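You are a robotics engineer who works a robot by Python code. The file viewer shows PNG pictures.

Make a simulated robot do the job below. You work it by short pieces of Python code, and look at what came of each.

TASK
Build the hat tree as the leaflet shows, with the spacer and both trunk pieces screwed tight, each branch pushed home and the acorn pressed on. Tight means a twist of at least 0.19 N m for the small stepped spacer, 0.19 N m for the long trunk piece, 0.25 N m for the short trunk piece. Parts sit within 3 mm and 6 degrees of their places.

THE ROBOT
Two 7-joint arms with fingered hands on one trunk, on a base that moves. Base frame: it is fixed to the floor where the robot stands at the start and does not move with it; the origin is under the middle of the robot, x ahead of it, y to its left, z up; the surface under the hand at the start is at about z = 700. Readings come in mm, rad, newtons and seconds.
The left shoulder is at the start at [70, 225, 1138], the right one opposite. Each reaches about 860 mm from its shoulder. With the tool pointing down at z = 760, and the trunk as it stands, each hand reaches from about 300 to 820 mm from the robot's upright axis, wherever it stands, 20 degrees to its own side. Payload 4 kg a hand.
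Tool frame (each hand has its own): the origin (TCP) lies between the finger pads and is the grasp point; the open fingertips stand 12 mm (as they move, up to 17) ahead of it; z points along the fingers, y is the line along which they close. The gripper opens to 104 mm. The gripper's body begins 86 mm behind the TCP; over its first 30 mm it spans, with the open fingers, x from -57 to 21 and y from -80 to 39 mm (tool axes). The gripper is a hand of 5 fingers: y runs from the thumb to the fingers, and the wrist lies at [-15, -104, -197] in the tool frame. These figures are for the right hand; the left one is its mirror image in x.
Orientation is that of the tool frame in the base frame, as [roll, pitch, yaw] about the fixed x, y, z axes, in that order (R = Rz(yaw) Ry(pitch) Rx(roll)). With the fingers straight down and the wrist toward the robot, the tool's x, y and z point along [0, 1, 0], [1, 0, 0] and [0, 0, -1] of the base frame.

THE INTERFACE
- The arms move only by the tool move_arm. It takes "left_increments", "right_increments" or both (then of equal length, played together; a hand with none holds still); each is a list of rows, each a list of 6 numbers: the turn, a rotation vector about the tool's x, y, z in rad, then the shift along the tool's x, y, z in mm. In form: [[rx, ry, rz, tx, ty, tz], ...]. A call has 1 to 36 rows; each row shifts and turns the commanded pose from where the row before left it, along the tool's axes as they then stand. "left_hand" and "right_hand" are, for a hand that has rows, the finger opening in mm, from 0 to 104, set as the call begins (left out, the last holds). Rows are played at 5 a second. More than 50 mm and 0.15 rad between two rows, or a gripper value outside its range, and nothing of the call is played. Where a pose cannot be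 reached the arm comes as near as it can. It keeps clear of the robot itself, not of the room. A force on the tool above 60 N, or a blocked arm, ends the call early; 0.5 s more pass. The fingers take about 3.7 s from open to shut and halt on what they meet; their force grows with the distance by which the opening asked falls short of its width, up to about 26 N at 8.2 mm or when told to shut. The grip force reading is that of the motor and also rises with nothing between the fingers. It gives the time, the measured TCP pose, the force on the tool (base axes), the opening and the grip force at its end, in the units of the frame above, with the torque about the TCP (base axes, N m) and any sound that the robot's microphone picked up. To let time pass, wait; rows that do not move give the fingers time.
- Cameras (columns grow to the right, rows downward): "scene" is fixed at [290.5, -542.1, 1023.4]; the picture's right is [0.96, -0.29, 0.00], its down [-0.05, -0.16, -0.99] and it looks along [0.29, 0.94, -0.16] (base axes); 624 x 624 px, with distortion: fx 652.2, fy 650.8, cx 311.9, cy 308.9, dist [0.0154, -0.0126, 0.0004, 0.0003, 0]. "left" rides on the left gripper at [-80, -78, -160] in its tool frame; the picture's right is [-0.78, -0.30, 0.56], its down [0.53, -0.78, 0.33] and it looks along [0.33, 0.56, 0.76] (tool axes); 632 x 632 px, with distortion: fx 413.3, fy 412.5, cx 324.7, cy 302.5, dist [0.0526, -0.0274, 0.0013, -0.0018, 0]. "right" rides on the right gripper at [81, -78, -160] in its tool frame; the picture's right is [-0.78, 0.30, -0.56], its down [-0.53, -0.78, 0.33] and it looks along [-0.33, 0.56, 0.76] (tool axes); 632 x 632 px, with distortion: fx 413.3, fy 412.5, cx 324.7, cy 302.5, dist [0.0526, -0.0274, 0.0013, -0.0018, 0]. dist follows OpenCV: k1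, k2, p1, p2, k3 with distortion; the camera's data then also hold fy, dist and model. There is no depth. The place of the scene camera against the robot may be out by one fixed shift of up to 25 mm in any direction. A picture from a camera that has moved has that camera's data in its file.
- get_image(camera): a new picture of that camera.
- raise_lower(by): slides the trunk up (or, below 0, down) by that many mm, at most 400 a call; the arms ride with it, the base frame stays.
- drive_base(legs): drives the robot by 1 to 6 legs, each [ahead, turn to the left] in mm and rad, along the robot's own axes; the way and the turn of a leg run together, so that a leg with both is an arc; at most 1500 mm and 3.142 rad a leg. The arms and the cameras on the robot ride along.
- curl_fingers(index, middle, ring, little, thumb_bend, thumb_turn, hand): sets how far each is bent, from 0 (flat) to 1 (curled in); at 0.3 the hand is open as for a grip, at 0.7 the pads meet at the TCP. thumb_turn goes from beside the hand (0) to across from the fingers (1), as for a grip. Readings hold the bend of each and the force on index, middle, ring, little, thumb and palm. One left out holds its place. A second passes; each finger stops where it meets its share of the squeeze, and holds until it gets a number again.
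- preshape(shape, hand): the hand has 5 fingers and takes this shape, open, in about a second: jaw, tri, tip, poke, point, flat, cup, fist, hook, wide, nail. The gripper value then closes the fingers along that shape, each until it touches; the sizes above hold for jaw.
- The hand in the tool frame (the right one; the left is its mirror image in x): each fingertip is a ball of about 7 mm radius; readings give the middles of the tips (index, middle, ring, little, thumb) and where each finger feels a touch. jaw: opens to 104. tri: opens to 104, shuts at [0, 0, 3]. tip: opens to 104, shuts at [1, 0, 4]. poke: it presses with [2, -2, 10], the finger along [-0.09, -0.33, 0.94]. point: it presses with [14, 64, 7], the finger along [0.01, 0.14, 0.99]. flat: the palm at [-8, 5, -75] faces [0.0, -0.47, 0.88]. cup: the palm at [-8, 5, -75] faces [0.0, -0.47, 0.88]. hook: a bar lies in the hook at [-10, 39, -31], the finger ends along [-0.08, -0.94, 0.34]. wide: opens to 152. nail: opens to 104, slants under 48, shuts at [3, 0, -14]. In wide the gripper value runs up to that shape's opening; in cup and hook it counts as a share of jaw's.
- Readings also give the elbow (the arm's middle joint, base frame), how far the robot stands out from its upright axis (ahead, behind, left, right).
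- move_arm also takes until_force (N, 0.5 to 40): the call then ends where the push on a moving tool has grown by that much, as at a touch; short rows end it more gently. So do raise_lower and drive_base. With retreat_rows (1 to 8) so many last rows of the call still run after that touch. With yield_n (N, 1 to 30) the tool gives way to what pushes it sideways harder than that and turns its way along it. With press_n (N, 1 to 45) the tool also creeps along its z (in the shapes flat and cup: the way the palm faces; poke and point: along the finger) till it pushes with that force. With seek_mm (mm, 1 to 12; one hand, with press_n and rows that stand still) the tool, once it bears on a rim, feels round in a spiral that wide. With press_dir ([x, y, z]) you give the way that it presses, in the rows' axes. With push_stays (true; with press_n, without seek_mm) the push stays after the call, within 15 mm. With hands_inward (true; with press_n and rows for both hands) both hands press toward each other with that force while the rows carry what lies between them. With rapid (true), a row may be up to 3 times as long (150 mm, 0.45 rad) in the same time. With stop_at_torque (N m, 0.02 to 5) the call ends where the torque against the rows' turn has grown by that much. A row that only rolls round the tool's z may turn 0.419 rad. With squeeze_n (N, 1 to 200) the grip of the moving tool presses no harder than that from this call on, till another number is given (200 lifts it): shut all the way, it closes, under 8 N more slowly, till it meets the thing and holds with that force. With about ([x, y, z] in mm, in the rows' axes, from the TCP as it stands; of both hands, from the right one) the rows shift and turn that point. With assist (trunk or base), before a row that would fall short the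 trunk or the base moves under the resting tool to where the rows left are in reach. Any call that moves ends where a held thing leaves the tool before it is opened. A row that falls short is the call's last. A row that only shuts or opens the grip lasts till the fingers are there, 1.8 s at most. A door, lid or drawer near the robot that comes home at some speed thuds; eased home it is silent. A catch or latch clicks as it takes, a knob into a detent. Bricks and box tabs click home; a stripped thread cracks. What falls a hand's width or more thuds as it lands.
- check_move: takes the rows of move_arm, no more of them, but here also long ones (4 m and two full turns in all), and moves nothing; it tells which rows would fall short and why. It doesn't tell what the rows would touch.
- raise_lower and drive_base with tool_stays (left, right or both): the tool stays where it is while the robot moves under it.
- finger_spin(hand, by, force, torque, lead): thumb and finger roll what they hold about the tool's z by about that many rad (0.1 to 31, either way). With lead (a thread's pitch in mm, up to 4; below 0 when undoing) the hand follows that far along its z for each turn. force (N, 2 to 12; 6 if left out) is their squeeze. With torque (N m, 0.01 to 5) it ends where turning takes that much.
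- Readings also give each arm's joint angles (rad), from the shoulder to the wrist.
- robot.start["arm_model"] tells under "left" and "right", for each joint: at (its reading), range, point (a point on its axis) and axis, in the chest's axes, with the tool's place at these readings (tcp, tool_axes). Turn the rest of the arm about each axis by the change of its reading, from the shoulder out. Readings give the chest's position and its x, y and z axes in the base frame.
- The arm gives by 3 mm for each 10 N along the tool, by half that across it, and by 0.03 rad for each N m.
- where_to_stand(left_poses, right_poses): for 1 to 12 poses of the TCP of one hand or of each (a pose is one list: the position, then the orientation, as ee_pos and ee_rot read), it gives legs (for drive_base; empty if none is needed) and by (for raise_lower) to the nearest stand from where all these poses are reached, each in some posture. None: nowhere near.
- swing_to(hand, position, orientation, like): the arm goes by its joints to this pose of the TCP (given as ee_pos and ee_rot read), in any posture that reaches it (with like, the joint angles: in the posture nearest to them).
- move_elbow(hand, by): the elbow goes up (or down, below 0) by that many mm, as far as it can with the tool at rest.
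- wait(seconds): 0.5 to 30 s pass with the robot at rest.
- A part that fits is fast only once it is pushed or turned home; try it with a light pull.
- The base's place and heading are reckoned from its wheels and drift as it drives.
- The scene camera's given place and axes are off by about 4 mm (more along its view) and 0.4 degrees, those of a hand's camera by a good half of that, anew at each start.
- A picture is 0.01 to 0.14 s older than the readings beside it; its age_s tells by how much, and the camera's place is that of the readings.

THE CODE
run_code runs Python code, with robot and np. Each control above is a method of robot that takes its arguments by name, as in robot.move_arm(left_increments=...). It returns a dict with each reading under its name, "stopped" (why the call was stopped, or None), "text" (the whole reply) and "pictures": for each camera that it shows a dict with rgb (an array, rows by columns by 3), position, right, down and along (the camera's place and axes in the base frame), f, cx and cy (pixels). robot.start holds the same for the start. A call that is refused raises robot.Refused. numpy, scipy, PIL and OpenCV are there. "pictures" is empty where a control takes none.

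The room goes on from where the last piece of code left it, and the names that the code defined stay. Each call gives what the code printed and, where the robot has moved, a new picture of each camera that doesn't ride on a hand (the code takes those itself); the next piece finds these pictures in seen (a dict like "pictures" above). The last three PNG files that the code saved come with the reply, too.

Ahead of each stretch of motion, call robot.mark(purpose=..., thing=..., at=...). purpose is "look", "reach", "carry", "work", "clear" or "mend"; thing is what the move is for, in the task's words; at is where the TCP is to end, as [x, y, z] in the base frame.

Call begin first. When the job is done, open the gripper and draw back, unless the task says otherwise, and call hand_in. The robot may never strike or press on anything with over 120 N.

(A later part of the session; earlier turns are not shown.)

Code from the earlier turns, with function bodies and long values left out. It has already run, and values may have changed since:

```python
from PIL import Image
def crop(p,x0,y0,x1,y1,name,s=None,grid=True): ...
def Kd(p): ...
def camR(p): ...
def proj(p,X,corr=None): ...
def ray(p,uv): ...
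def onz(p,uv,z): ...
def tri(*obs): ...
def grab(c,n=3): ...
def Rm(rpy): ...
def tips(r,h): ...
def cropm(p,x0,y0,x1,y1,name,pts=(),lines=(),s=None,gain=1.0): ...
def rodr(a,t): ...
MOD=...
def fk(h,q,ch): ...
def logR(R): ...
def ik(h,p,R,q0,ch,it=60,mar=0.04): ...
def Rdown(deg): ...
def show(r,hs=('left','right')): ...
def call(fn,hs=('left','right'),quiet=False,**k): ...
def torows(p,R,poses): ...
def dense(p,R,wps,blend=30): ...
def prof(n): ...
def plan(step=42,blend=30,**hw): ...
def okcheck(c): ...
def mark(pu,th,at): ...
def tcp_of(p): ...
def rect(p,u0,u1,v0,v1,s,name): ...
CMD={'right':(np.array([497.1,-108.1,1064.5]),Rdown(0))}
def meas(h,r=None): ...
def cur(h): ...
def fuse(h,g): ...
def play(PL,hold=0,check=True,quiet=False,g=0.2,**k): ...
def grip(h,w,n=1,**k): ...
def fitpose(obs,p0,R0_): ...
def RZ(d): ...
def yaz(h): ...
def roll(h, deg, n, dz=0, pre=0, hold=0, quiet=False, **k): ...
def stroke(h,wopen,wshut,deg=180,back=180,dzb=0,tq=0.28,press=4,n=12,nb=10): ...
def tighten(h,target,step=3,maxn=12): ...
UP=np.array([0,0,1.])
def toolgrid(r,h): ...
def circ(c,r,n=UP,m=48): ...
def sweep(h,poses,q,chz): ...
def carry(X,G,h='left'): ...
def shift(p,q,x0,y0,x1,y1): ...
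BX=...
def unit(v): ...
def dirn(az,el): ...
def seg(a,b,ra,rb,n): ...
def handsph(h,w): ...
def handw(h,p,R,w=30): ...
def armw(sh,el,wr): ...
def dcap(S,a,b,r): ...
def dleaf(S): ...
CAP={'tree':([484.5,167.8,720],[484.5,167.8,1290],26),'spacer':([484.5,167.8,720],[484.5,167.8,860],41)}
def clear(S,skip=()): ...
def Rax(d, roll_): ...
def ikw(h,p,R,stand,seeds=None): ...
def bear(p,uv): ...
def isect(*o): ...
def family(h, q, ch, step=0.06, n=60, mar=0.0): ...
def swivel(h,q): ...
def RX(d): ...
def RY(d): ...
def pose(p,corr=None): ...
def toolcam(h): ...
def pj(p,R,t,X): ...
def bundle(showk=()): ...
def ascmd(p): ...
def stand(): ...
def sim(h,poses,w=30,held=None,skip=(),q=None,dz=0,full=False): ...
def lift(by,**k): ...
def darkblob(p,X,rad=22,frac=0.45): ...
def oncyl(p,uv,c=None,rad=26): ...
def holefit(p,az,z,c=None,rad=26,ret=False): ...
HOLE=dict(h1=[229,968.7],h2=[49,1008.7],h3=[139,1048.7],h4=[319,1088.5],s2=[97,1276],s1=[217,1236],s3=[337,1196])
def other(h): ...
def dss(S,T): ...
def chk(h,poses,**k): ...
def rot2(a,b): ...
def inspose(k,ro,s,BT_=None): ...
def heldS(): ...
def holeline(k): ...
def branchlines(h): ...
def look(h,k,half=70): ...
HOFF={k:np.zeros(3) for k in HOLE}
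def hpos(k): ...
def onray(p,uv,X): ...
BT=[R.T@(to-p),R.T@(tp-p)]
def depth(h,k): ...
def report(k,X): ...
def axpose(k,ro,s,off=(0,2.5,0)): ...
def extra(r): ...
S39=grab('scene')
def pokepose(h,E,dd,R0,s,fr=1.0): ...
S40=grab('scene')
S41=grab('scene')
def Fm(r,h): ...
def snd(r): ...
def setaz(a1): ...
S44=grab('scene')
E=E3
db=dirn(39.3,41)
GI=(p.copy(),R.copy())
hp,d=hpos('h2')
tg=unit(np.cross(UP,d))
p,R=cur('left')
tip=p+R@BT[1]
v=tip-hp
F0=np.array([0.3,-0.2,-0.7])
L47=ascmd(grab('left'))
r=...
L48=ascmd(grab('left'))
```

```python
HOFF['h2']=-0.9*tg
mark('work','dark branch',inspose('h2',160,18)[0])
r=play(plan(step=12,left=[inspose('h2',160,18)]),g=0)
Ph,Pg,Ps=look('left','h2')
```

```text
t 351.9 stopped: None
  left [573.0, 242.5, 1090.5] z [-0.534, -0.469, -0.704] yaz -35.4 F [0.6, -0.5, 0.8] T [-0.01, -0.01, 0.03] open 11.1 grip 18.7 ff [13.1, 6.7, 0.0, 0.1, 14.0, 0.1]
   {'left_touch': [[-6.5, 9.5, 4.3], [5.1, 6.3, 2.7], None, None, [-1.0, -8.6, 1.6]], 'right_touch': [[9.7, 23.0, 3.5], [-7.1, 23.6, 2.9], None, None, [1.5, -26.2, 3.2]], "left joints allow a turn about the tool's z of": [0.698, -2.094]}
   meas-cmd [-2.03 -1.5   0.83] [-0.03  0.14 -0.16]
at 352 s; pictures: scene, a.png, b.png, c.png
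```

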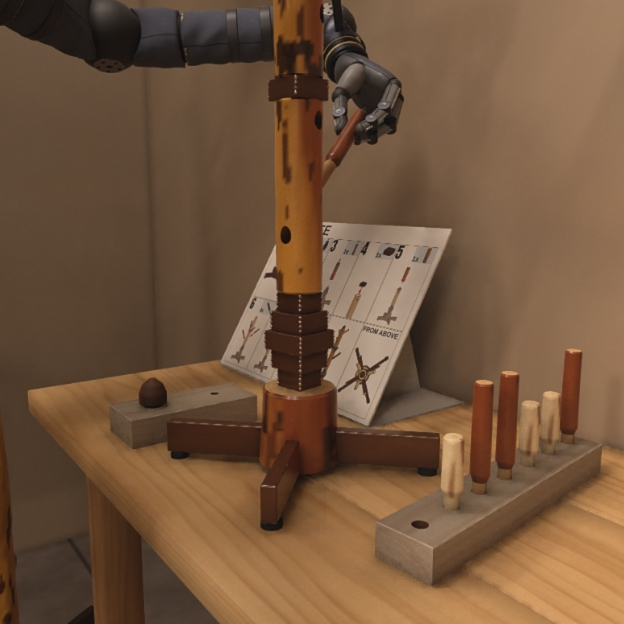

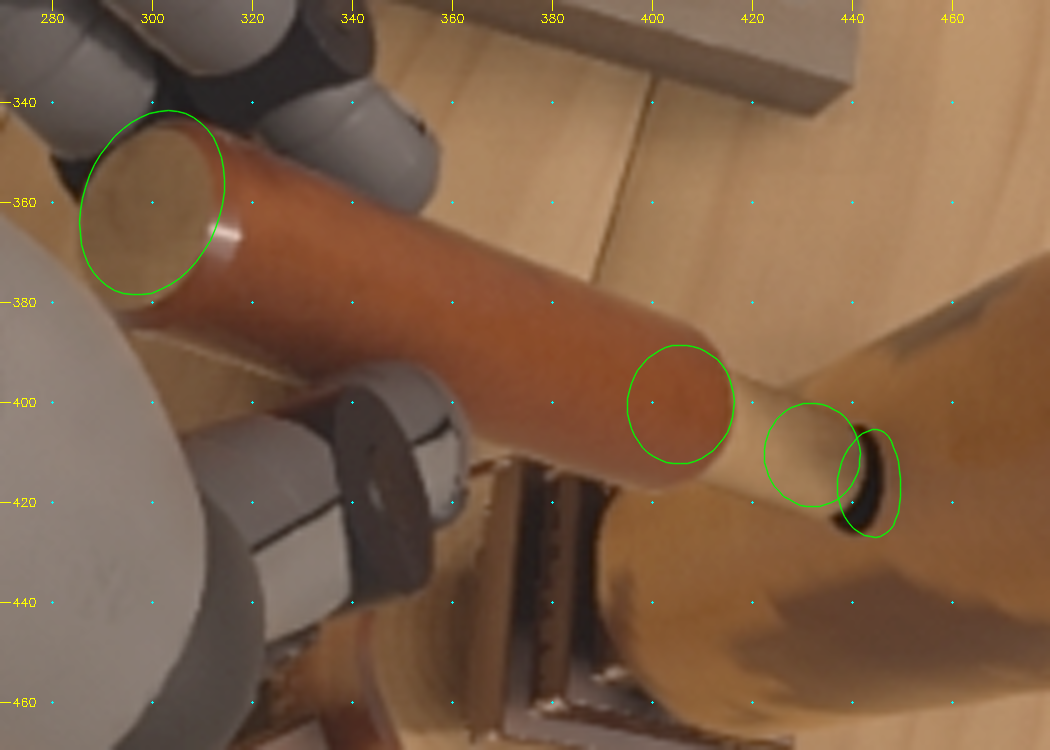

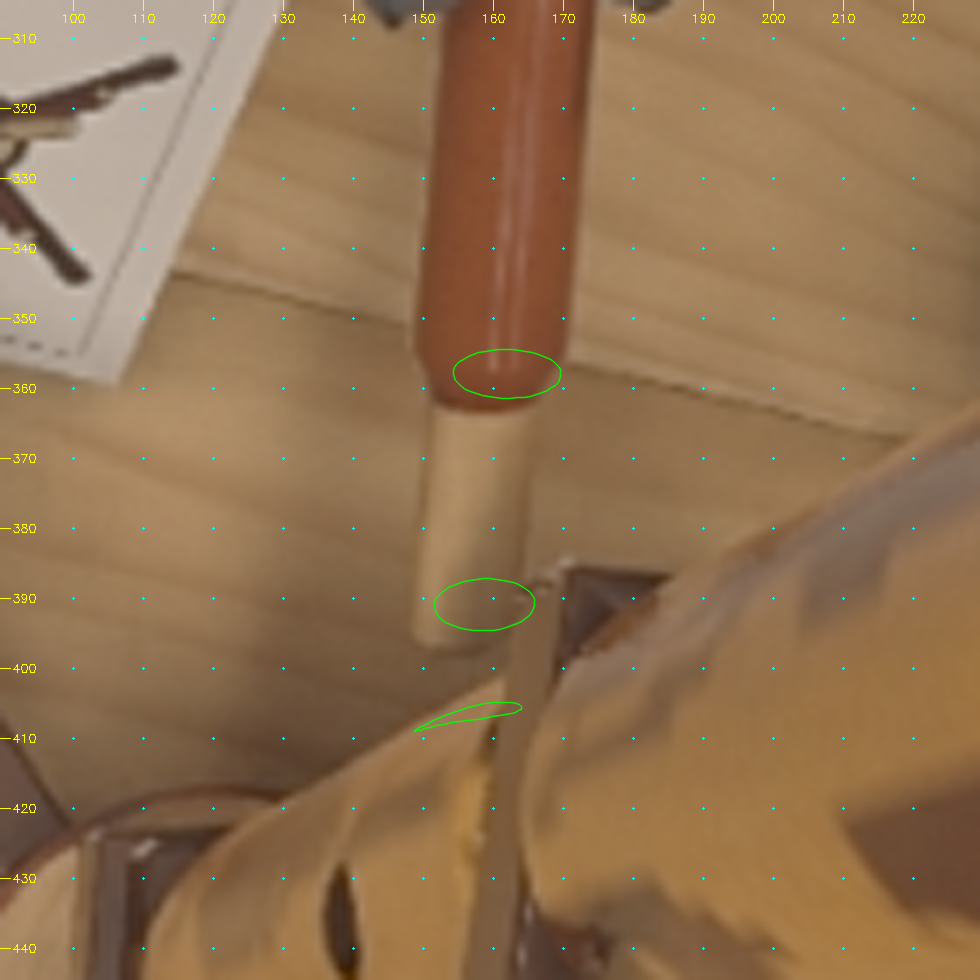

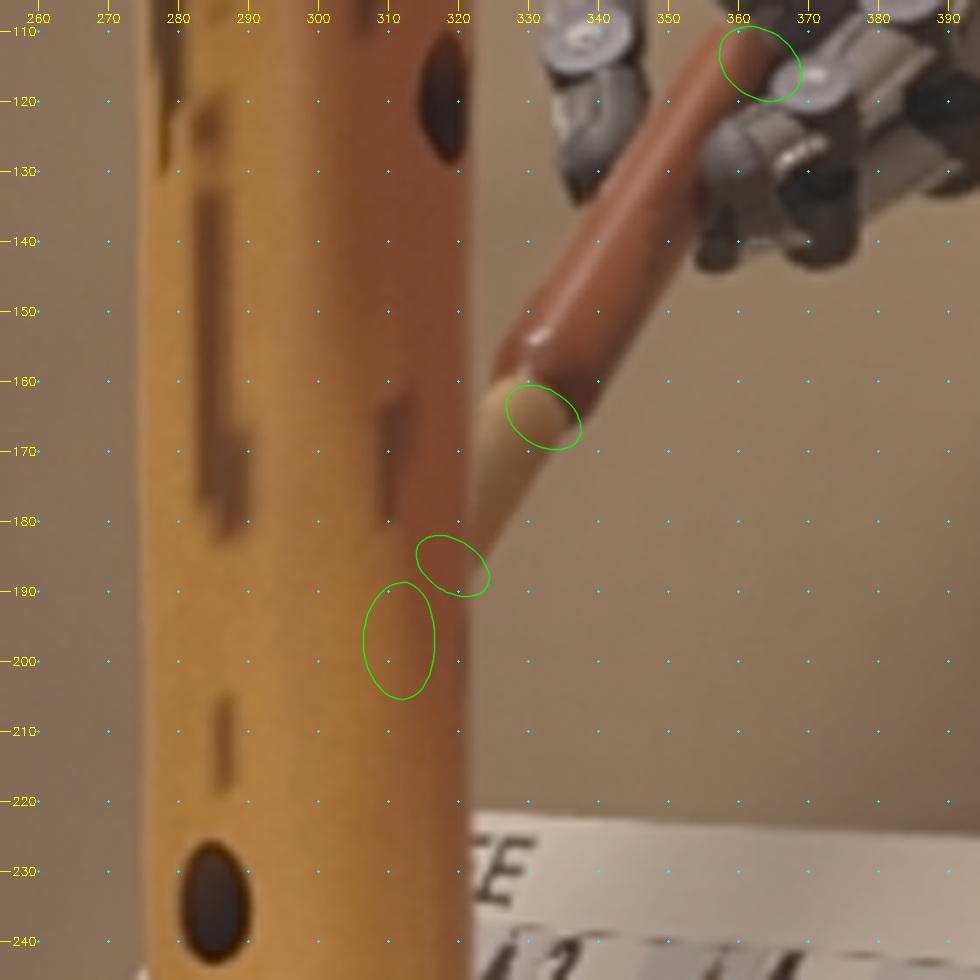

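```python
fuse('left',0.9);HOFF['h2']=-0.5*tg
mark('work','dark branch',inspose('h2',160,-28)[0])
r=play({'left':[inspose('h2',160,s) for s in list(np.arange(15,-31.1,-3.))+[-32.5]]},hold=2,check=False,quiet=True,g=0,until_force=7);print(r['stopped'],snd(r));s=depth('left','h2')
if s<-26:
    p,R=meas('left');Rc=cur('left')[1];CMD['left']=(CMD['left'][0],Rc)
    mark('clear','dark branch',p+56*d)
    r=grip('left',30,quiet=True);fuse('left',0.7)
    p,R=cur('left')
    Pk=pokepose('left',E,db,R,22);print(Pk[0])
    r=play(plan(step=16,blend=8,left=[(p+42*d,R),Pk]))
    r=call('preshape',hs=('left',),shape='poke',hand='left')
    S49=grab('scene');R49=grab('right');L49=ascmd(grab('left'));T=tips(r,'left')
    for P_,n in ((S49,'a.png'),(R49,'b.png'),(L49,'c.png')):
        u=proj(P_,E+5*d);hf=45 if n!='c.png' else 60;cropm(P_,u[0]-hf,u[1]-hf,u[0]+hf,u[1]+hf,n,[E,T[0]],[[E-30*db,E+40*db]],gain=1.4,s=int(450/hf))
```

```text
None []
  tip s -29.1 lat [ 1.68  0.02 -1.46] F along 3.9 F lat [-0.1   0.01  0.07] []
[ 585.18  252.73 1096.65]
t 360.7 stopped: None
  left [582.2, 252.4, 1093.9] z [-0.31, -0.698, -0.645] yaz -22.0 F [0.7, -0.8, 0.2] T [0.01, -0.01, -0.02] open 30.8 grip 0.0 ff [0.0, 0.0, 0.0, 0.0, 0.0, 0.0]
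   {'right_touch': [[9.4, 25.4, 3.8], [-6.9, 23.7, 2.8], None, None, [0.9, -26.2, 2.9]], "left joints allow a turn about the tool's z of": [1.047, -2.269]}
   meas-cmd [-2.98 -0.33 -2.75] [ 0.21 -0.39  0.23]
t 362.3 stopped: None
  left [582.3, 252.3, 1094.3] z [-0.31, -0.698, -0.645] yaz -22.0 F [0.9, 0.9, -0.1] T [0.02, -0.01, 0.0] open 0.1 grip 0.0 ff [0.0, 0.1, 0.0, 0.1, 0.1, 0.0]
   {'right_touch': [[9.0, 25.6, 4.0], [-6.8, 24.4, 3.3], None, None, [0.9, -26.2, 3.3]]}
at 362 s; pictures: scene, a.png, b.png, c.png
```

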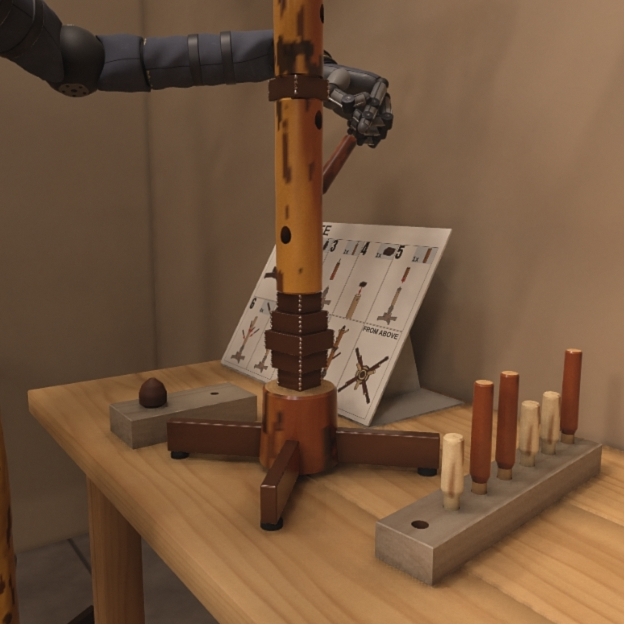

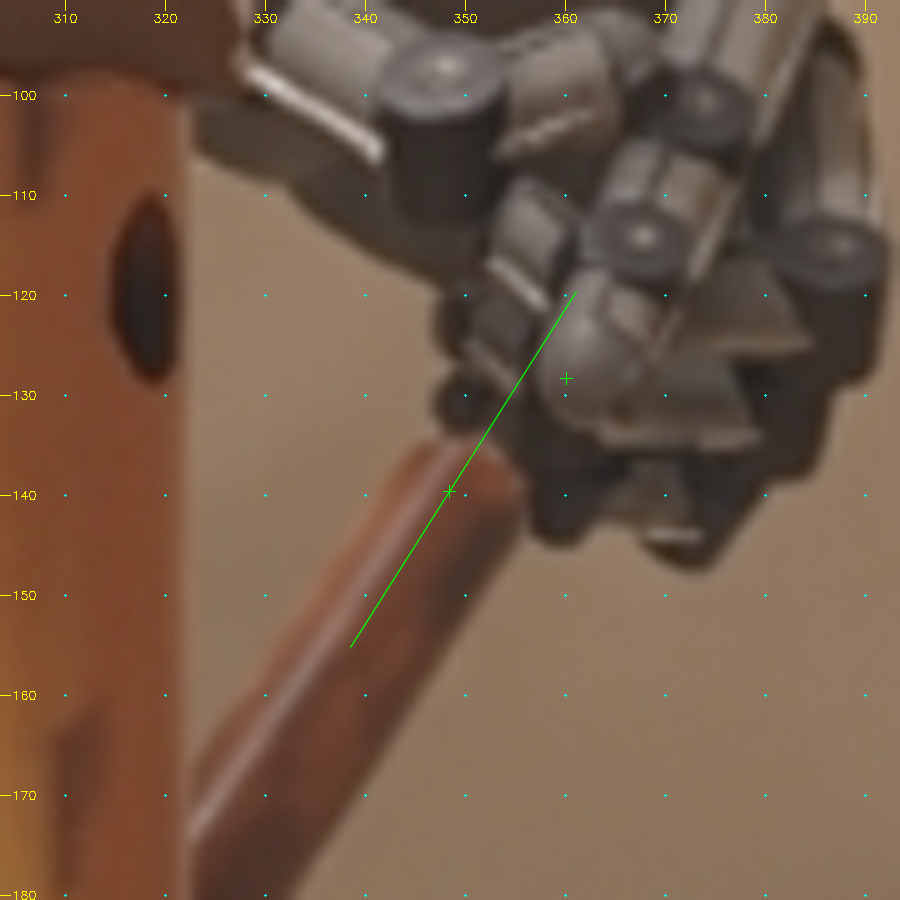

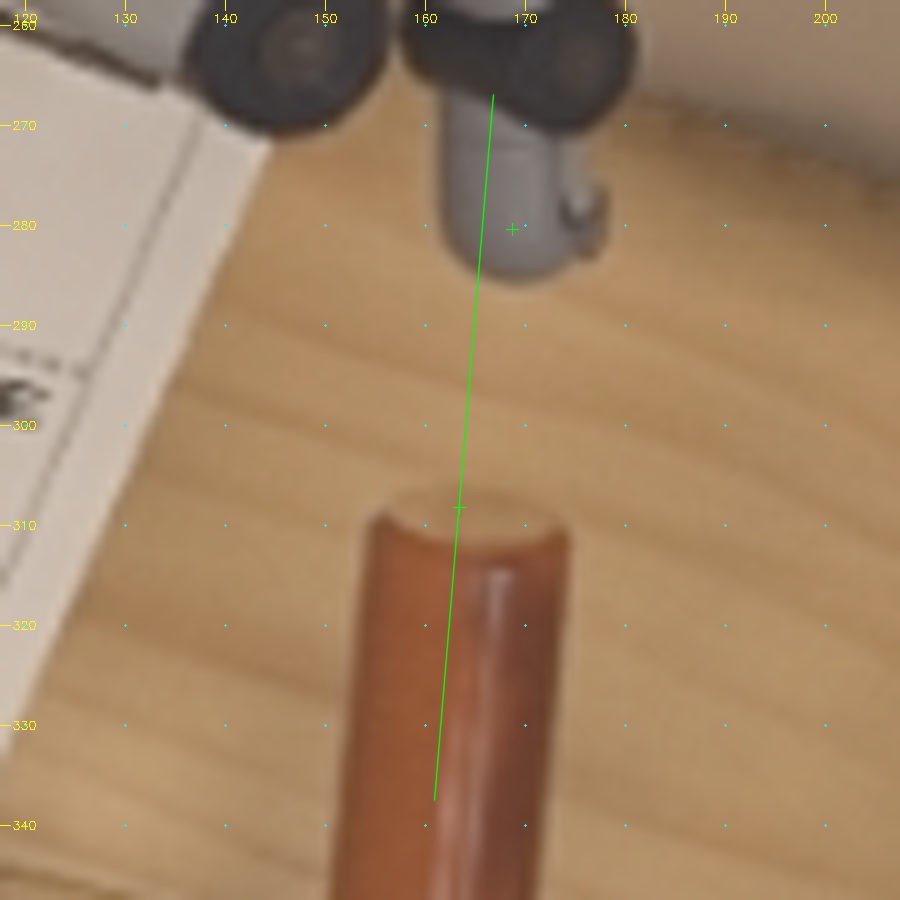

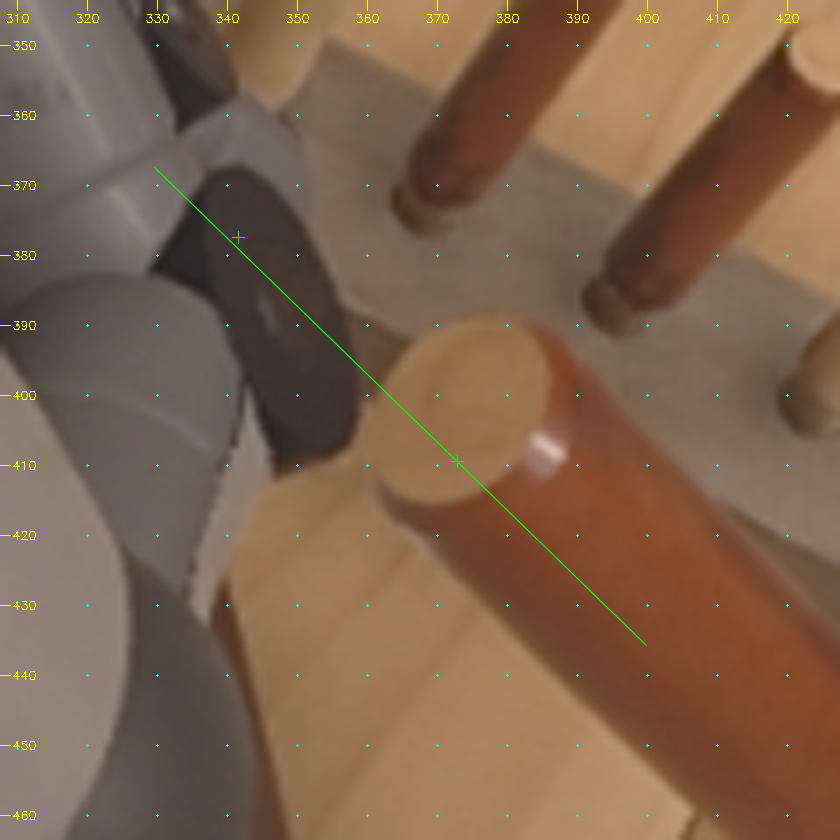

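```python
fuse('left',0.85);L49=ascmd(grab('left'))
E,e=tri((S49,(349.3,139.5)),(R49,(164.8,309)),(L49,(373,402.3)));print(E,e);report('h2',E)
PK={'left':(np.array([-2.3,0.5,10.2]),unit(np.array([0.09,-0.33,0.94]))),'right':(np.array([2.3,0.5,10.2]),unit(np.array([-0.09,-0.33,0.94])))}
Pk=pokepose('left',E,db,cur('left')[1],3)
mark('reach','dark branch',Pk[0])
r=play(plan(step=8,left=[Pk]),hold=2);print(r['left_fingertips']);F0=Fm(r,'left')
S50=grab('scene');R50=grab('right');L50=ascmd(grab('left'));T=tips(r,'left')
for P_,n in ((S50,'a.png'),(R50,'b.png'),(L50,'c.png')):
    u=proj(P_,E+5*d);hf=35 if n!='c.png' else 60;cropm(P_,u[0]-hf,u[1]-hf,u[0]+hf,u[1]+hf,n,[E,T[0]],[[E-30*db,E+40*db]],gain=1.4,s=int(400/hf))
```

```text
[ 567.43  232.99 1077.58] [[0.0, -0.1], [0.7, -0.2], [-0.1, 0.4]]
h2 len 105.5 el 40.8 az 38.8 radial 105.9
t 363.5 stopped: None
  left [574.6, 242.5, 1085.6] z [-0.318, -0.703, -0.636] yaz -22.2 F [-0.2, 0.4, 0.8] T [0.02, -0.01, 0.02] open 0.1 grip 0.2 ff [0.0, 0.1, 0.0, 0.0, 0.0, 0.0]
   {'left_mean force': [-0.13, 0.04, 0.08], 'right_mean force': [1.3, 0.98, 0.51], 'right_touch': [[9.0, 24.6, 4.3], [-6.9, 24.0, 3.3], None, None, [0.5, -25.3, 3.3]], "left joints allow a turn about the tool's z of": [1.222, -2.269]}
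   meas-cmd [ 2.16 -0.64  1.25] [-0.3   0.16  0.05]
[[-1.9, 1.1, 2.6], [9.1, -2.7, -47.7], [25.4, -7.1, -55.7], [37.1, -9.1, -60.8], [-5.7, -3.4, -41.2]]
at 364 s; pictures: scene, a.png, b.png, c.png
```

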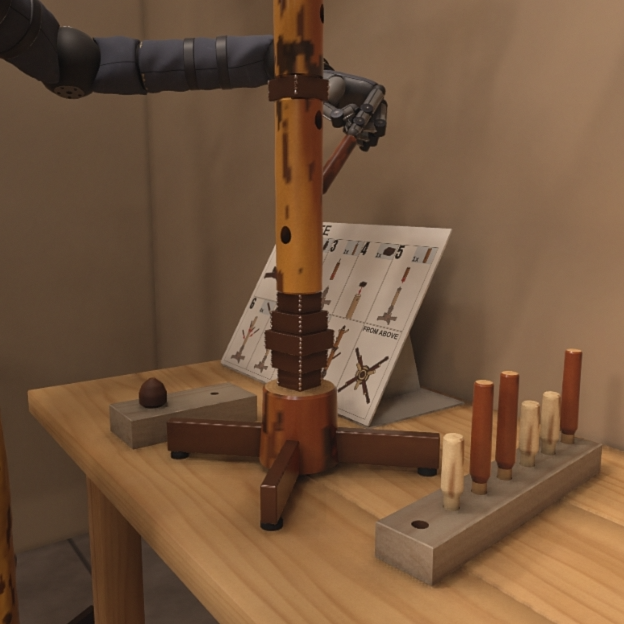

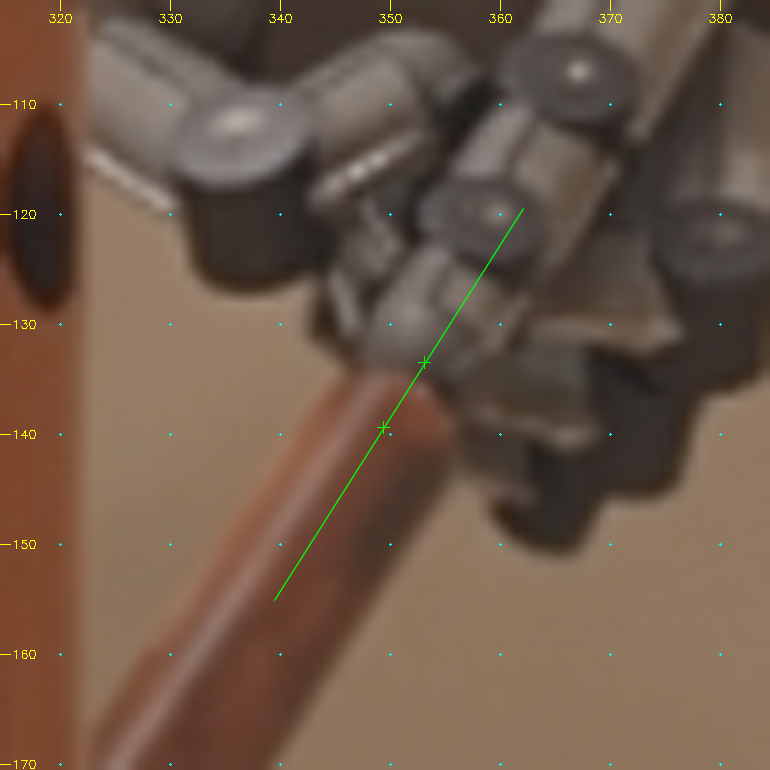

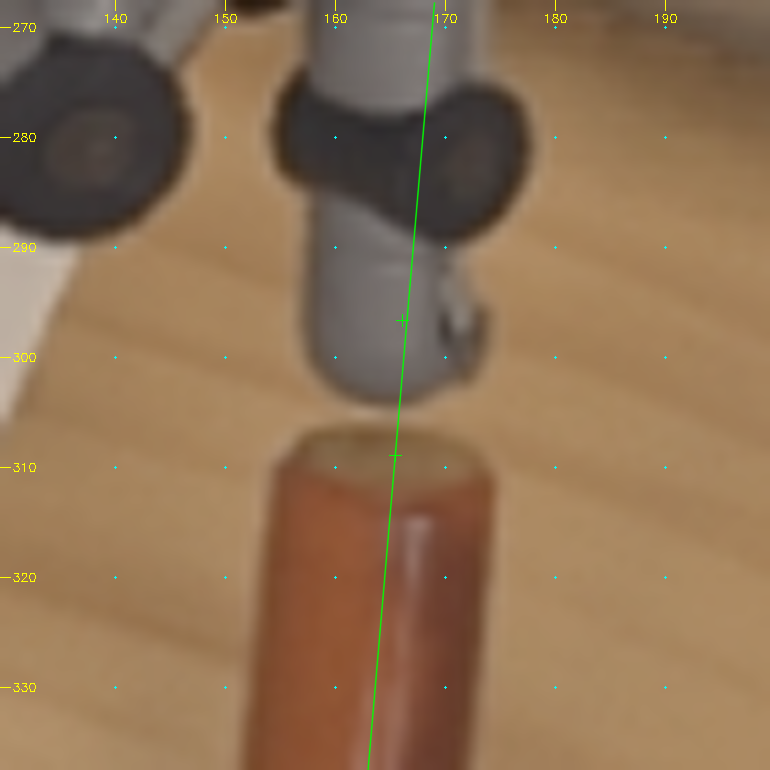

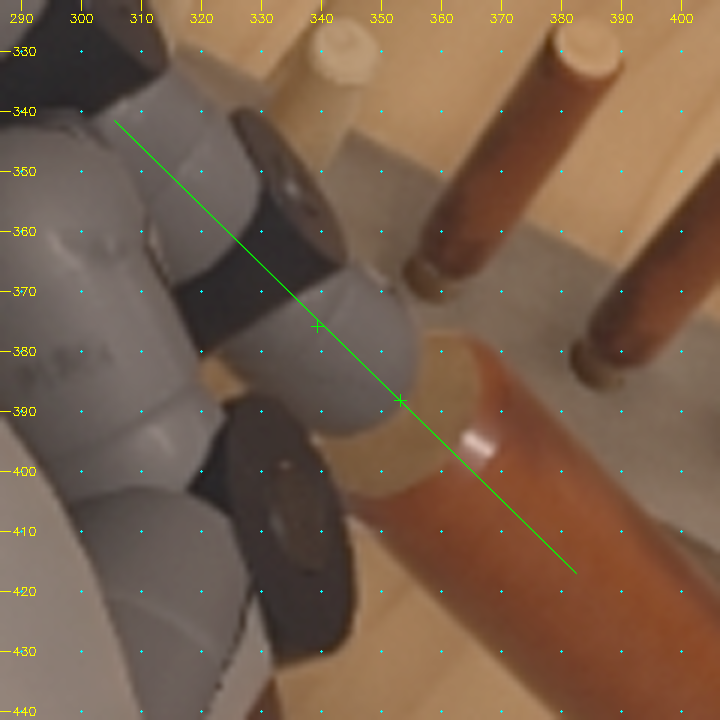

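```python
mark('work','dark branch',Pk[0]-5*db);Fl=np.zeros(3);Fprev=0
for i,stp in enumerate([9,8,8,7]):
    p,R=cur('left')
    r=play({'left':[(p-u*stp*db+u*0.3*Fl,R) for u in (0.33,0.67,1)]},hold=2,check=False,quiet=True,g=0)
    F=Fm(r,'left')-F0;Fa=F@db;Fl=F-Fa*db;T=tips(r,'left')[0]-E
    print('Fa %.1f'%Fa,'tang %.1f'%(Fl@tg),'lat',Fl,'tip s %.1f'%(T@db),T-(T@db)*db,r.get('left_touch')[0] if r.get('left_touch') else None,'R',Fm(r,'right'),r['right_wrist_torque'][2],r['stopped'],snd(r))
    if r['stopped'] or np.linalg.norm(Fl)>3.5 or Fa<Fprev-1 or Fa>38: break
    Fprev=Fa
S51=grab('scene');R51=grab('right');L51=grab('left')
holefit(S51,*HOLE['h1']);print({k:shift(S50,S51,*BX[k]) for k in BX})
T=tips(r,'left')
for P_,n in ((S51,'a.png'),(R51,'b.png')):
    u=proj(P_,E+5*d);hf=35 if n!='c.png' else 60;cropm(P_,u[0]-hf,u[1]-hf,u[0]+hf,u[1]+hf,n,[E,T[0]],[[E-30*db,E+30*db]],gain=1.4,s=int(400/hf))
```

```text
Fa 6.7 tang -0.3 lat [ 0.3  -0.16 -0.16] tip s 5.8 [-1.71  1.29  0.58] [-2.1, 3.0, 10.7] R [0.06 0.52 0.9 ] 0.19 None []
Fa 17.0 tang -0.1 lat [-0.13 -0.19  0.26] tip s 6.0 [-0.24  1.25 -0.7 ] [-0.5, 2.9, 10.5] R [-0.61 -0.36  1.35] 0.15 None []
Fa 29.3 tang 0.5 lat [-0.97 -0.1   0.94] tip s 4.7 [-0.62  1.51 -0.55] [-1.0, 4.2, 10.1] R [-1.64 -2.25  1.82] 0.11 None []
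Fa 38.7 tang -0.2 lat [-0.16 -0.41  0.44] tip s 4.8 [-0.65  2.08 -0.94] [-0.1, 5.2, 8.9] R [-2.66 -3.38  1.82] 0.1 None []
az 219.1 z 968.5 w 13.8 h 18.8 el 43.1
{'foot': (array([-0.03, -0.01]), 0.999), 'footL': (array([-0., -0.]), 0.999), 'hub': (array([-0.03, -0.03]), 0.999), 'spedge': (array([-0.11,  0.08]), 0.982), 'hole': (array([-0.09,  0.12]), 0.999), 'collar': (array([-0.08,  0.1 ]), 0.947), 'shortpat': (array([-0.24,  0.03]), 0.998)}
at 369 s; pictures: scene, a.png, b.png
```

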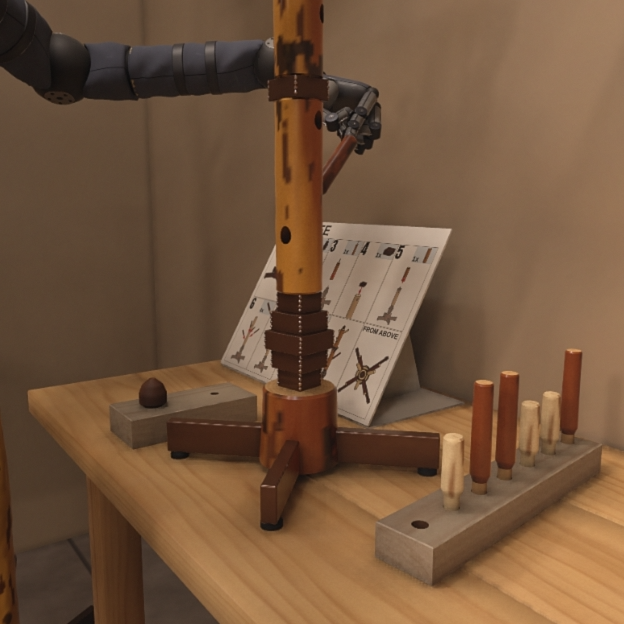

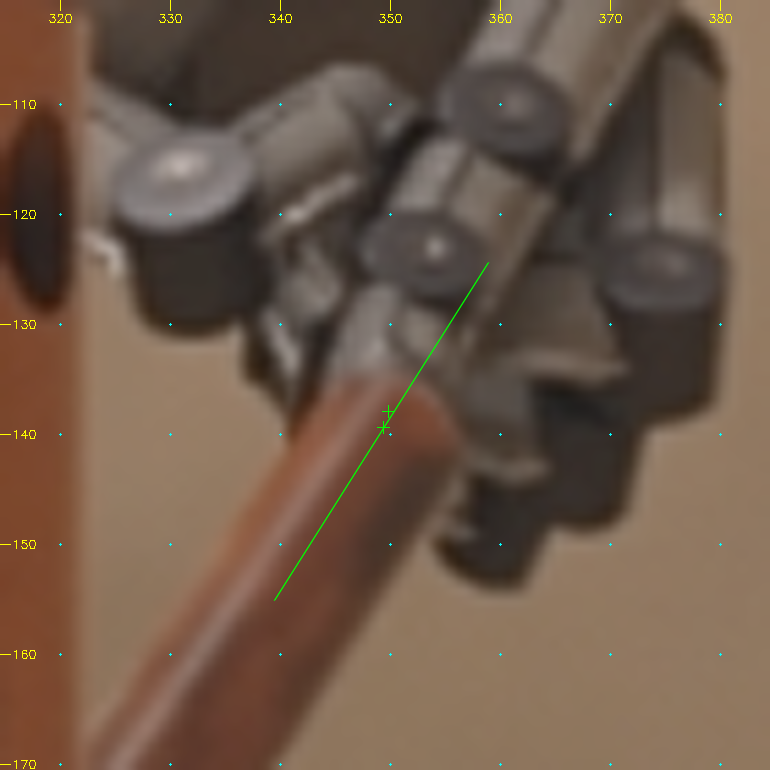

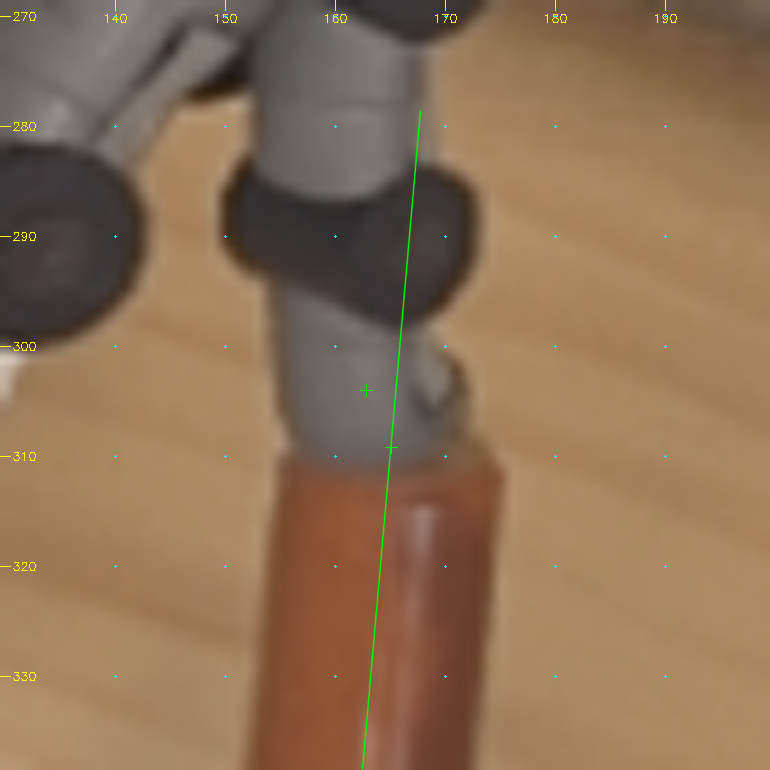

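```python
p,R=cur('left')
mark('clear','dark branch',p+62*db)
r=play(plan(step=20,left=[(p+62*db,R)]),g=0.6)
S52=grab('scene');R52=grab('right');L52=ascmd(grab('left'))
print({k:shift(S50,S52,*BX[k]) for k in BX});print(r['right_wrist_torque'],r['right_wrist_force'])
for P_,n in ((S52,'a.png'),(R52,'b.png'),(L52,'c.png')):
    u=proj(P_,E-15*d);hf=45 if n!='c.png' else 70;cropm(P_,u[0]-hf,u[1]-hf,u[0]+hf,u[1]+hf,n,[E],[[E-30*db,E+30*db]],gain=1.4,s=int(400/hf))
```

```text
t 370.0 stopped: None
  left [592.0, 257.3, 1103.6] z [-0.317, -0.702, -0.638] yaz -22.0 F [0.1, -0.3, -0.1] T [0.0, 0.02, 0.03] open 0.1 grip 0.1 ff [0.0, 0.0, 0.0, 0.0, 0.0, 0.1]
   {'right_touch': [[8.0, 24.4, 4.4], [-8.0, 22.9, 3.5], None, None, [-0.1, -26.3, 3.3]], "left joints allow a turn about the tool's z of": [1.047, -2.094]}
   meas-cmd [ 1.85  0.08 -0.99] [-0.11  0.16  0.18]
{'foot': (array([-0.01,  0.02]), 0.999), 'footL': (array([-0.01,  0.01]), 0.999), 'hub': (array([-0.03, -0.  ]), 0.999), 'spedge': (array([-0.06, -0.01]), 0.993), 'hole': (array([-0.02,  0.02]), 1.0), 'collar': (array([-0.03, -0.16]), 0.823), 'shortpat': (array([ 0.01, -0.05]), 0.999)}
[0.04, -0.02, 0.19] [0.9, 0.6, -0.1]
at 370 s; pictures: scene, a.png, b.png, c.png
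```

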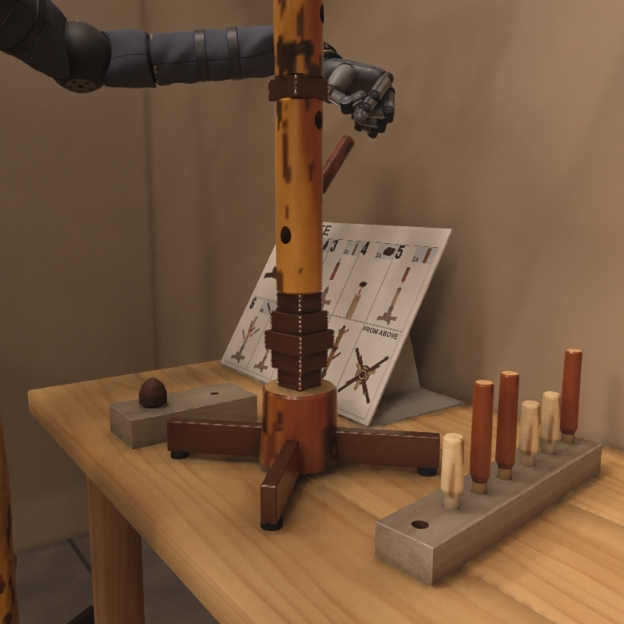

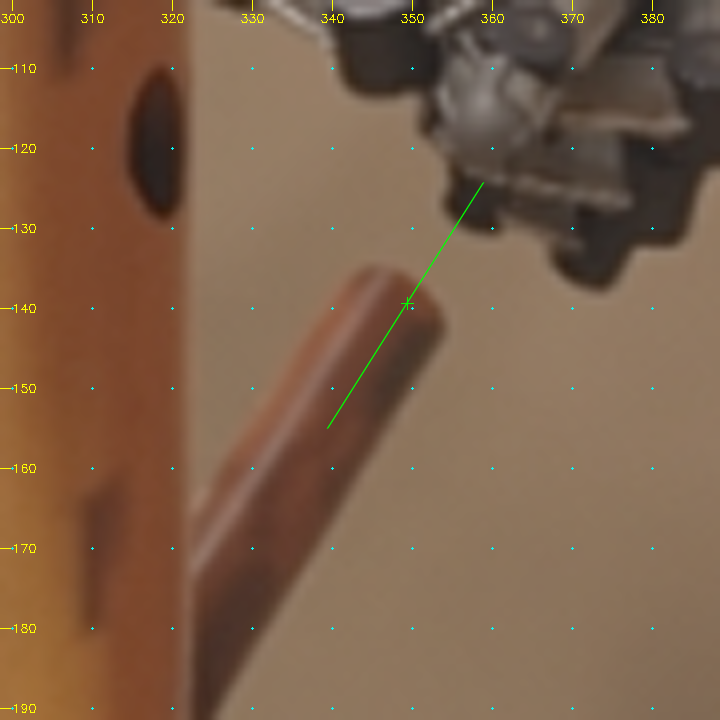

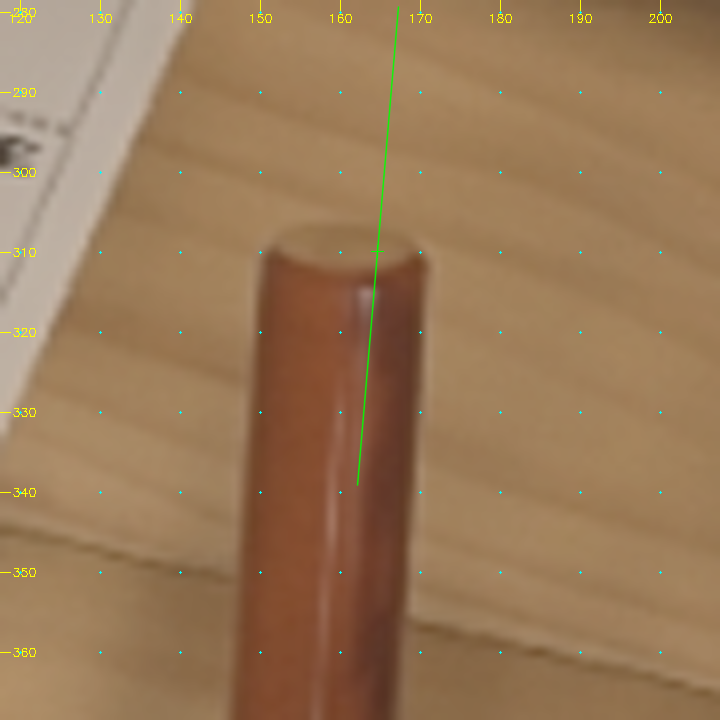

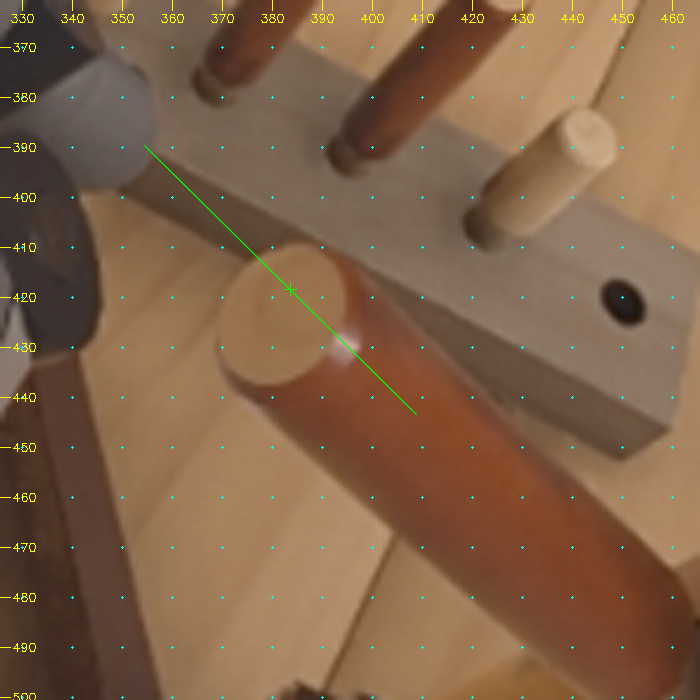

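```python
for nm,S_ in (('S40',S40),('S41',S41),('S44',S44),('S50',S50),('S52',S52)):
    print(nm,{k:shift(S39,S_,*BX[k])[0][0] for k in ('spedge','hole','collar','shortpat')},shift(S39,S_,277,100,312,185)[0][0],shift(S39,S_,277,30,318,70)[0][0])
def addbranch(k,L):
    hp_,d_=hpos(k);CAP[k]=(hp_,hp_+(L-6)*d_,10)
HOFF['h2']=np.zeros(3);addbranch('h2',106)
print(MOD['right']['rng'],MOD['left']['rng'])
holefit(R52,*HOLE['s2']);holefit(R52,*HOLE['h3']);holefit(L52,*HOLE['h3'])
Image.fromarray(L52['rgb']).resize((1100,1100),Image.BICUBIC).save('a.png')
```

```text
S40 {'spedge': np.float64(-1.02), 'hole': np.float64(-0.61), 'collar': np.float64(-0.39), 'shortpat': np.float64(-0.52)} -0.39 -0.32
S41 {'spedge': np.float64(-1.02), 'hole': np.float64(-0.63), 'collar': np.float64(-0.41), 'shortpat': np.float64(-0.55)} -0.44 -0.32
S44 {'spedge': np.float64(-1.06), 'hole': np.float64(-0.67), 'collar': np.float64(-0.61), 'shortpat': np.float64(-0.44)} -0.48 -0.28
S50 {'spedge': np.float64(-1.13), 'hole': np.float64(-0.67), 'collar': np.float64(-0.5), 'shortpat': np.float64(-0.46)} -0.43 -0.27
S52 {'spedge': np.float64(-1.14), 'hole': np.float64(-0.67), 'collar': np.float64(-0.35), 'shortpat': np.float64(-0.45)} -0.43 -0.27
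[[-1.15  2.97]
 [-0.4   2.57]
 [-2.57  2.57]
 [ 0.03  2.51]
 [-2.86  2.86]
 [-2.01  2.01]
 [-3.    3.  ]] [[-1.15  2.97]
 [-0.4   2.57]
 [-2.57  2.57]
 [ 0.03  2.51]
 [-2.86  2.86]
 [-2.01  2.01]
 [-3.    3.  ]]
az 90.9 z 1275.1 w 12.0 h 18.6 el 49.9
az 129.7 z 1046.5 w 14.2 h 17.4 el 35.3
az 125.6 z 1049.8 w 11.7 h 17.6 el 48.6
at 370 s; pictures: a.png
```

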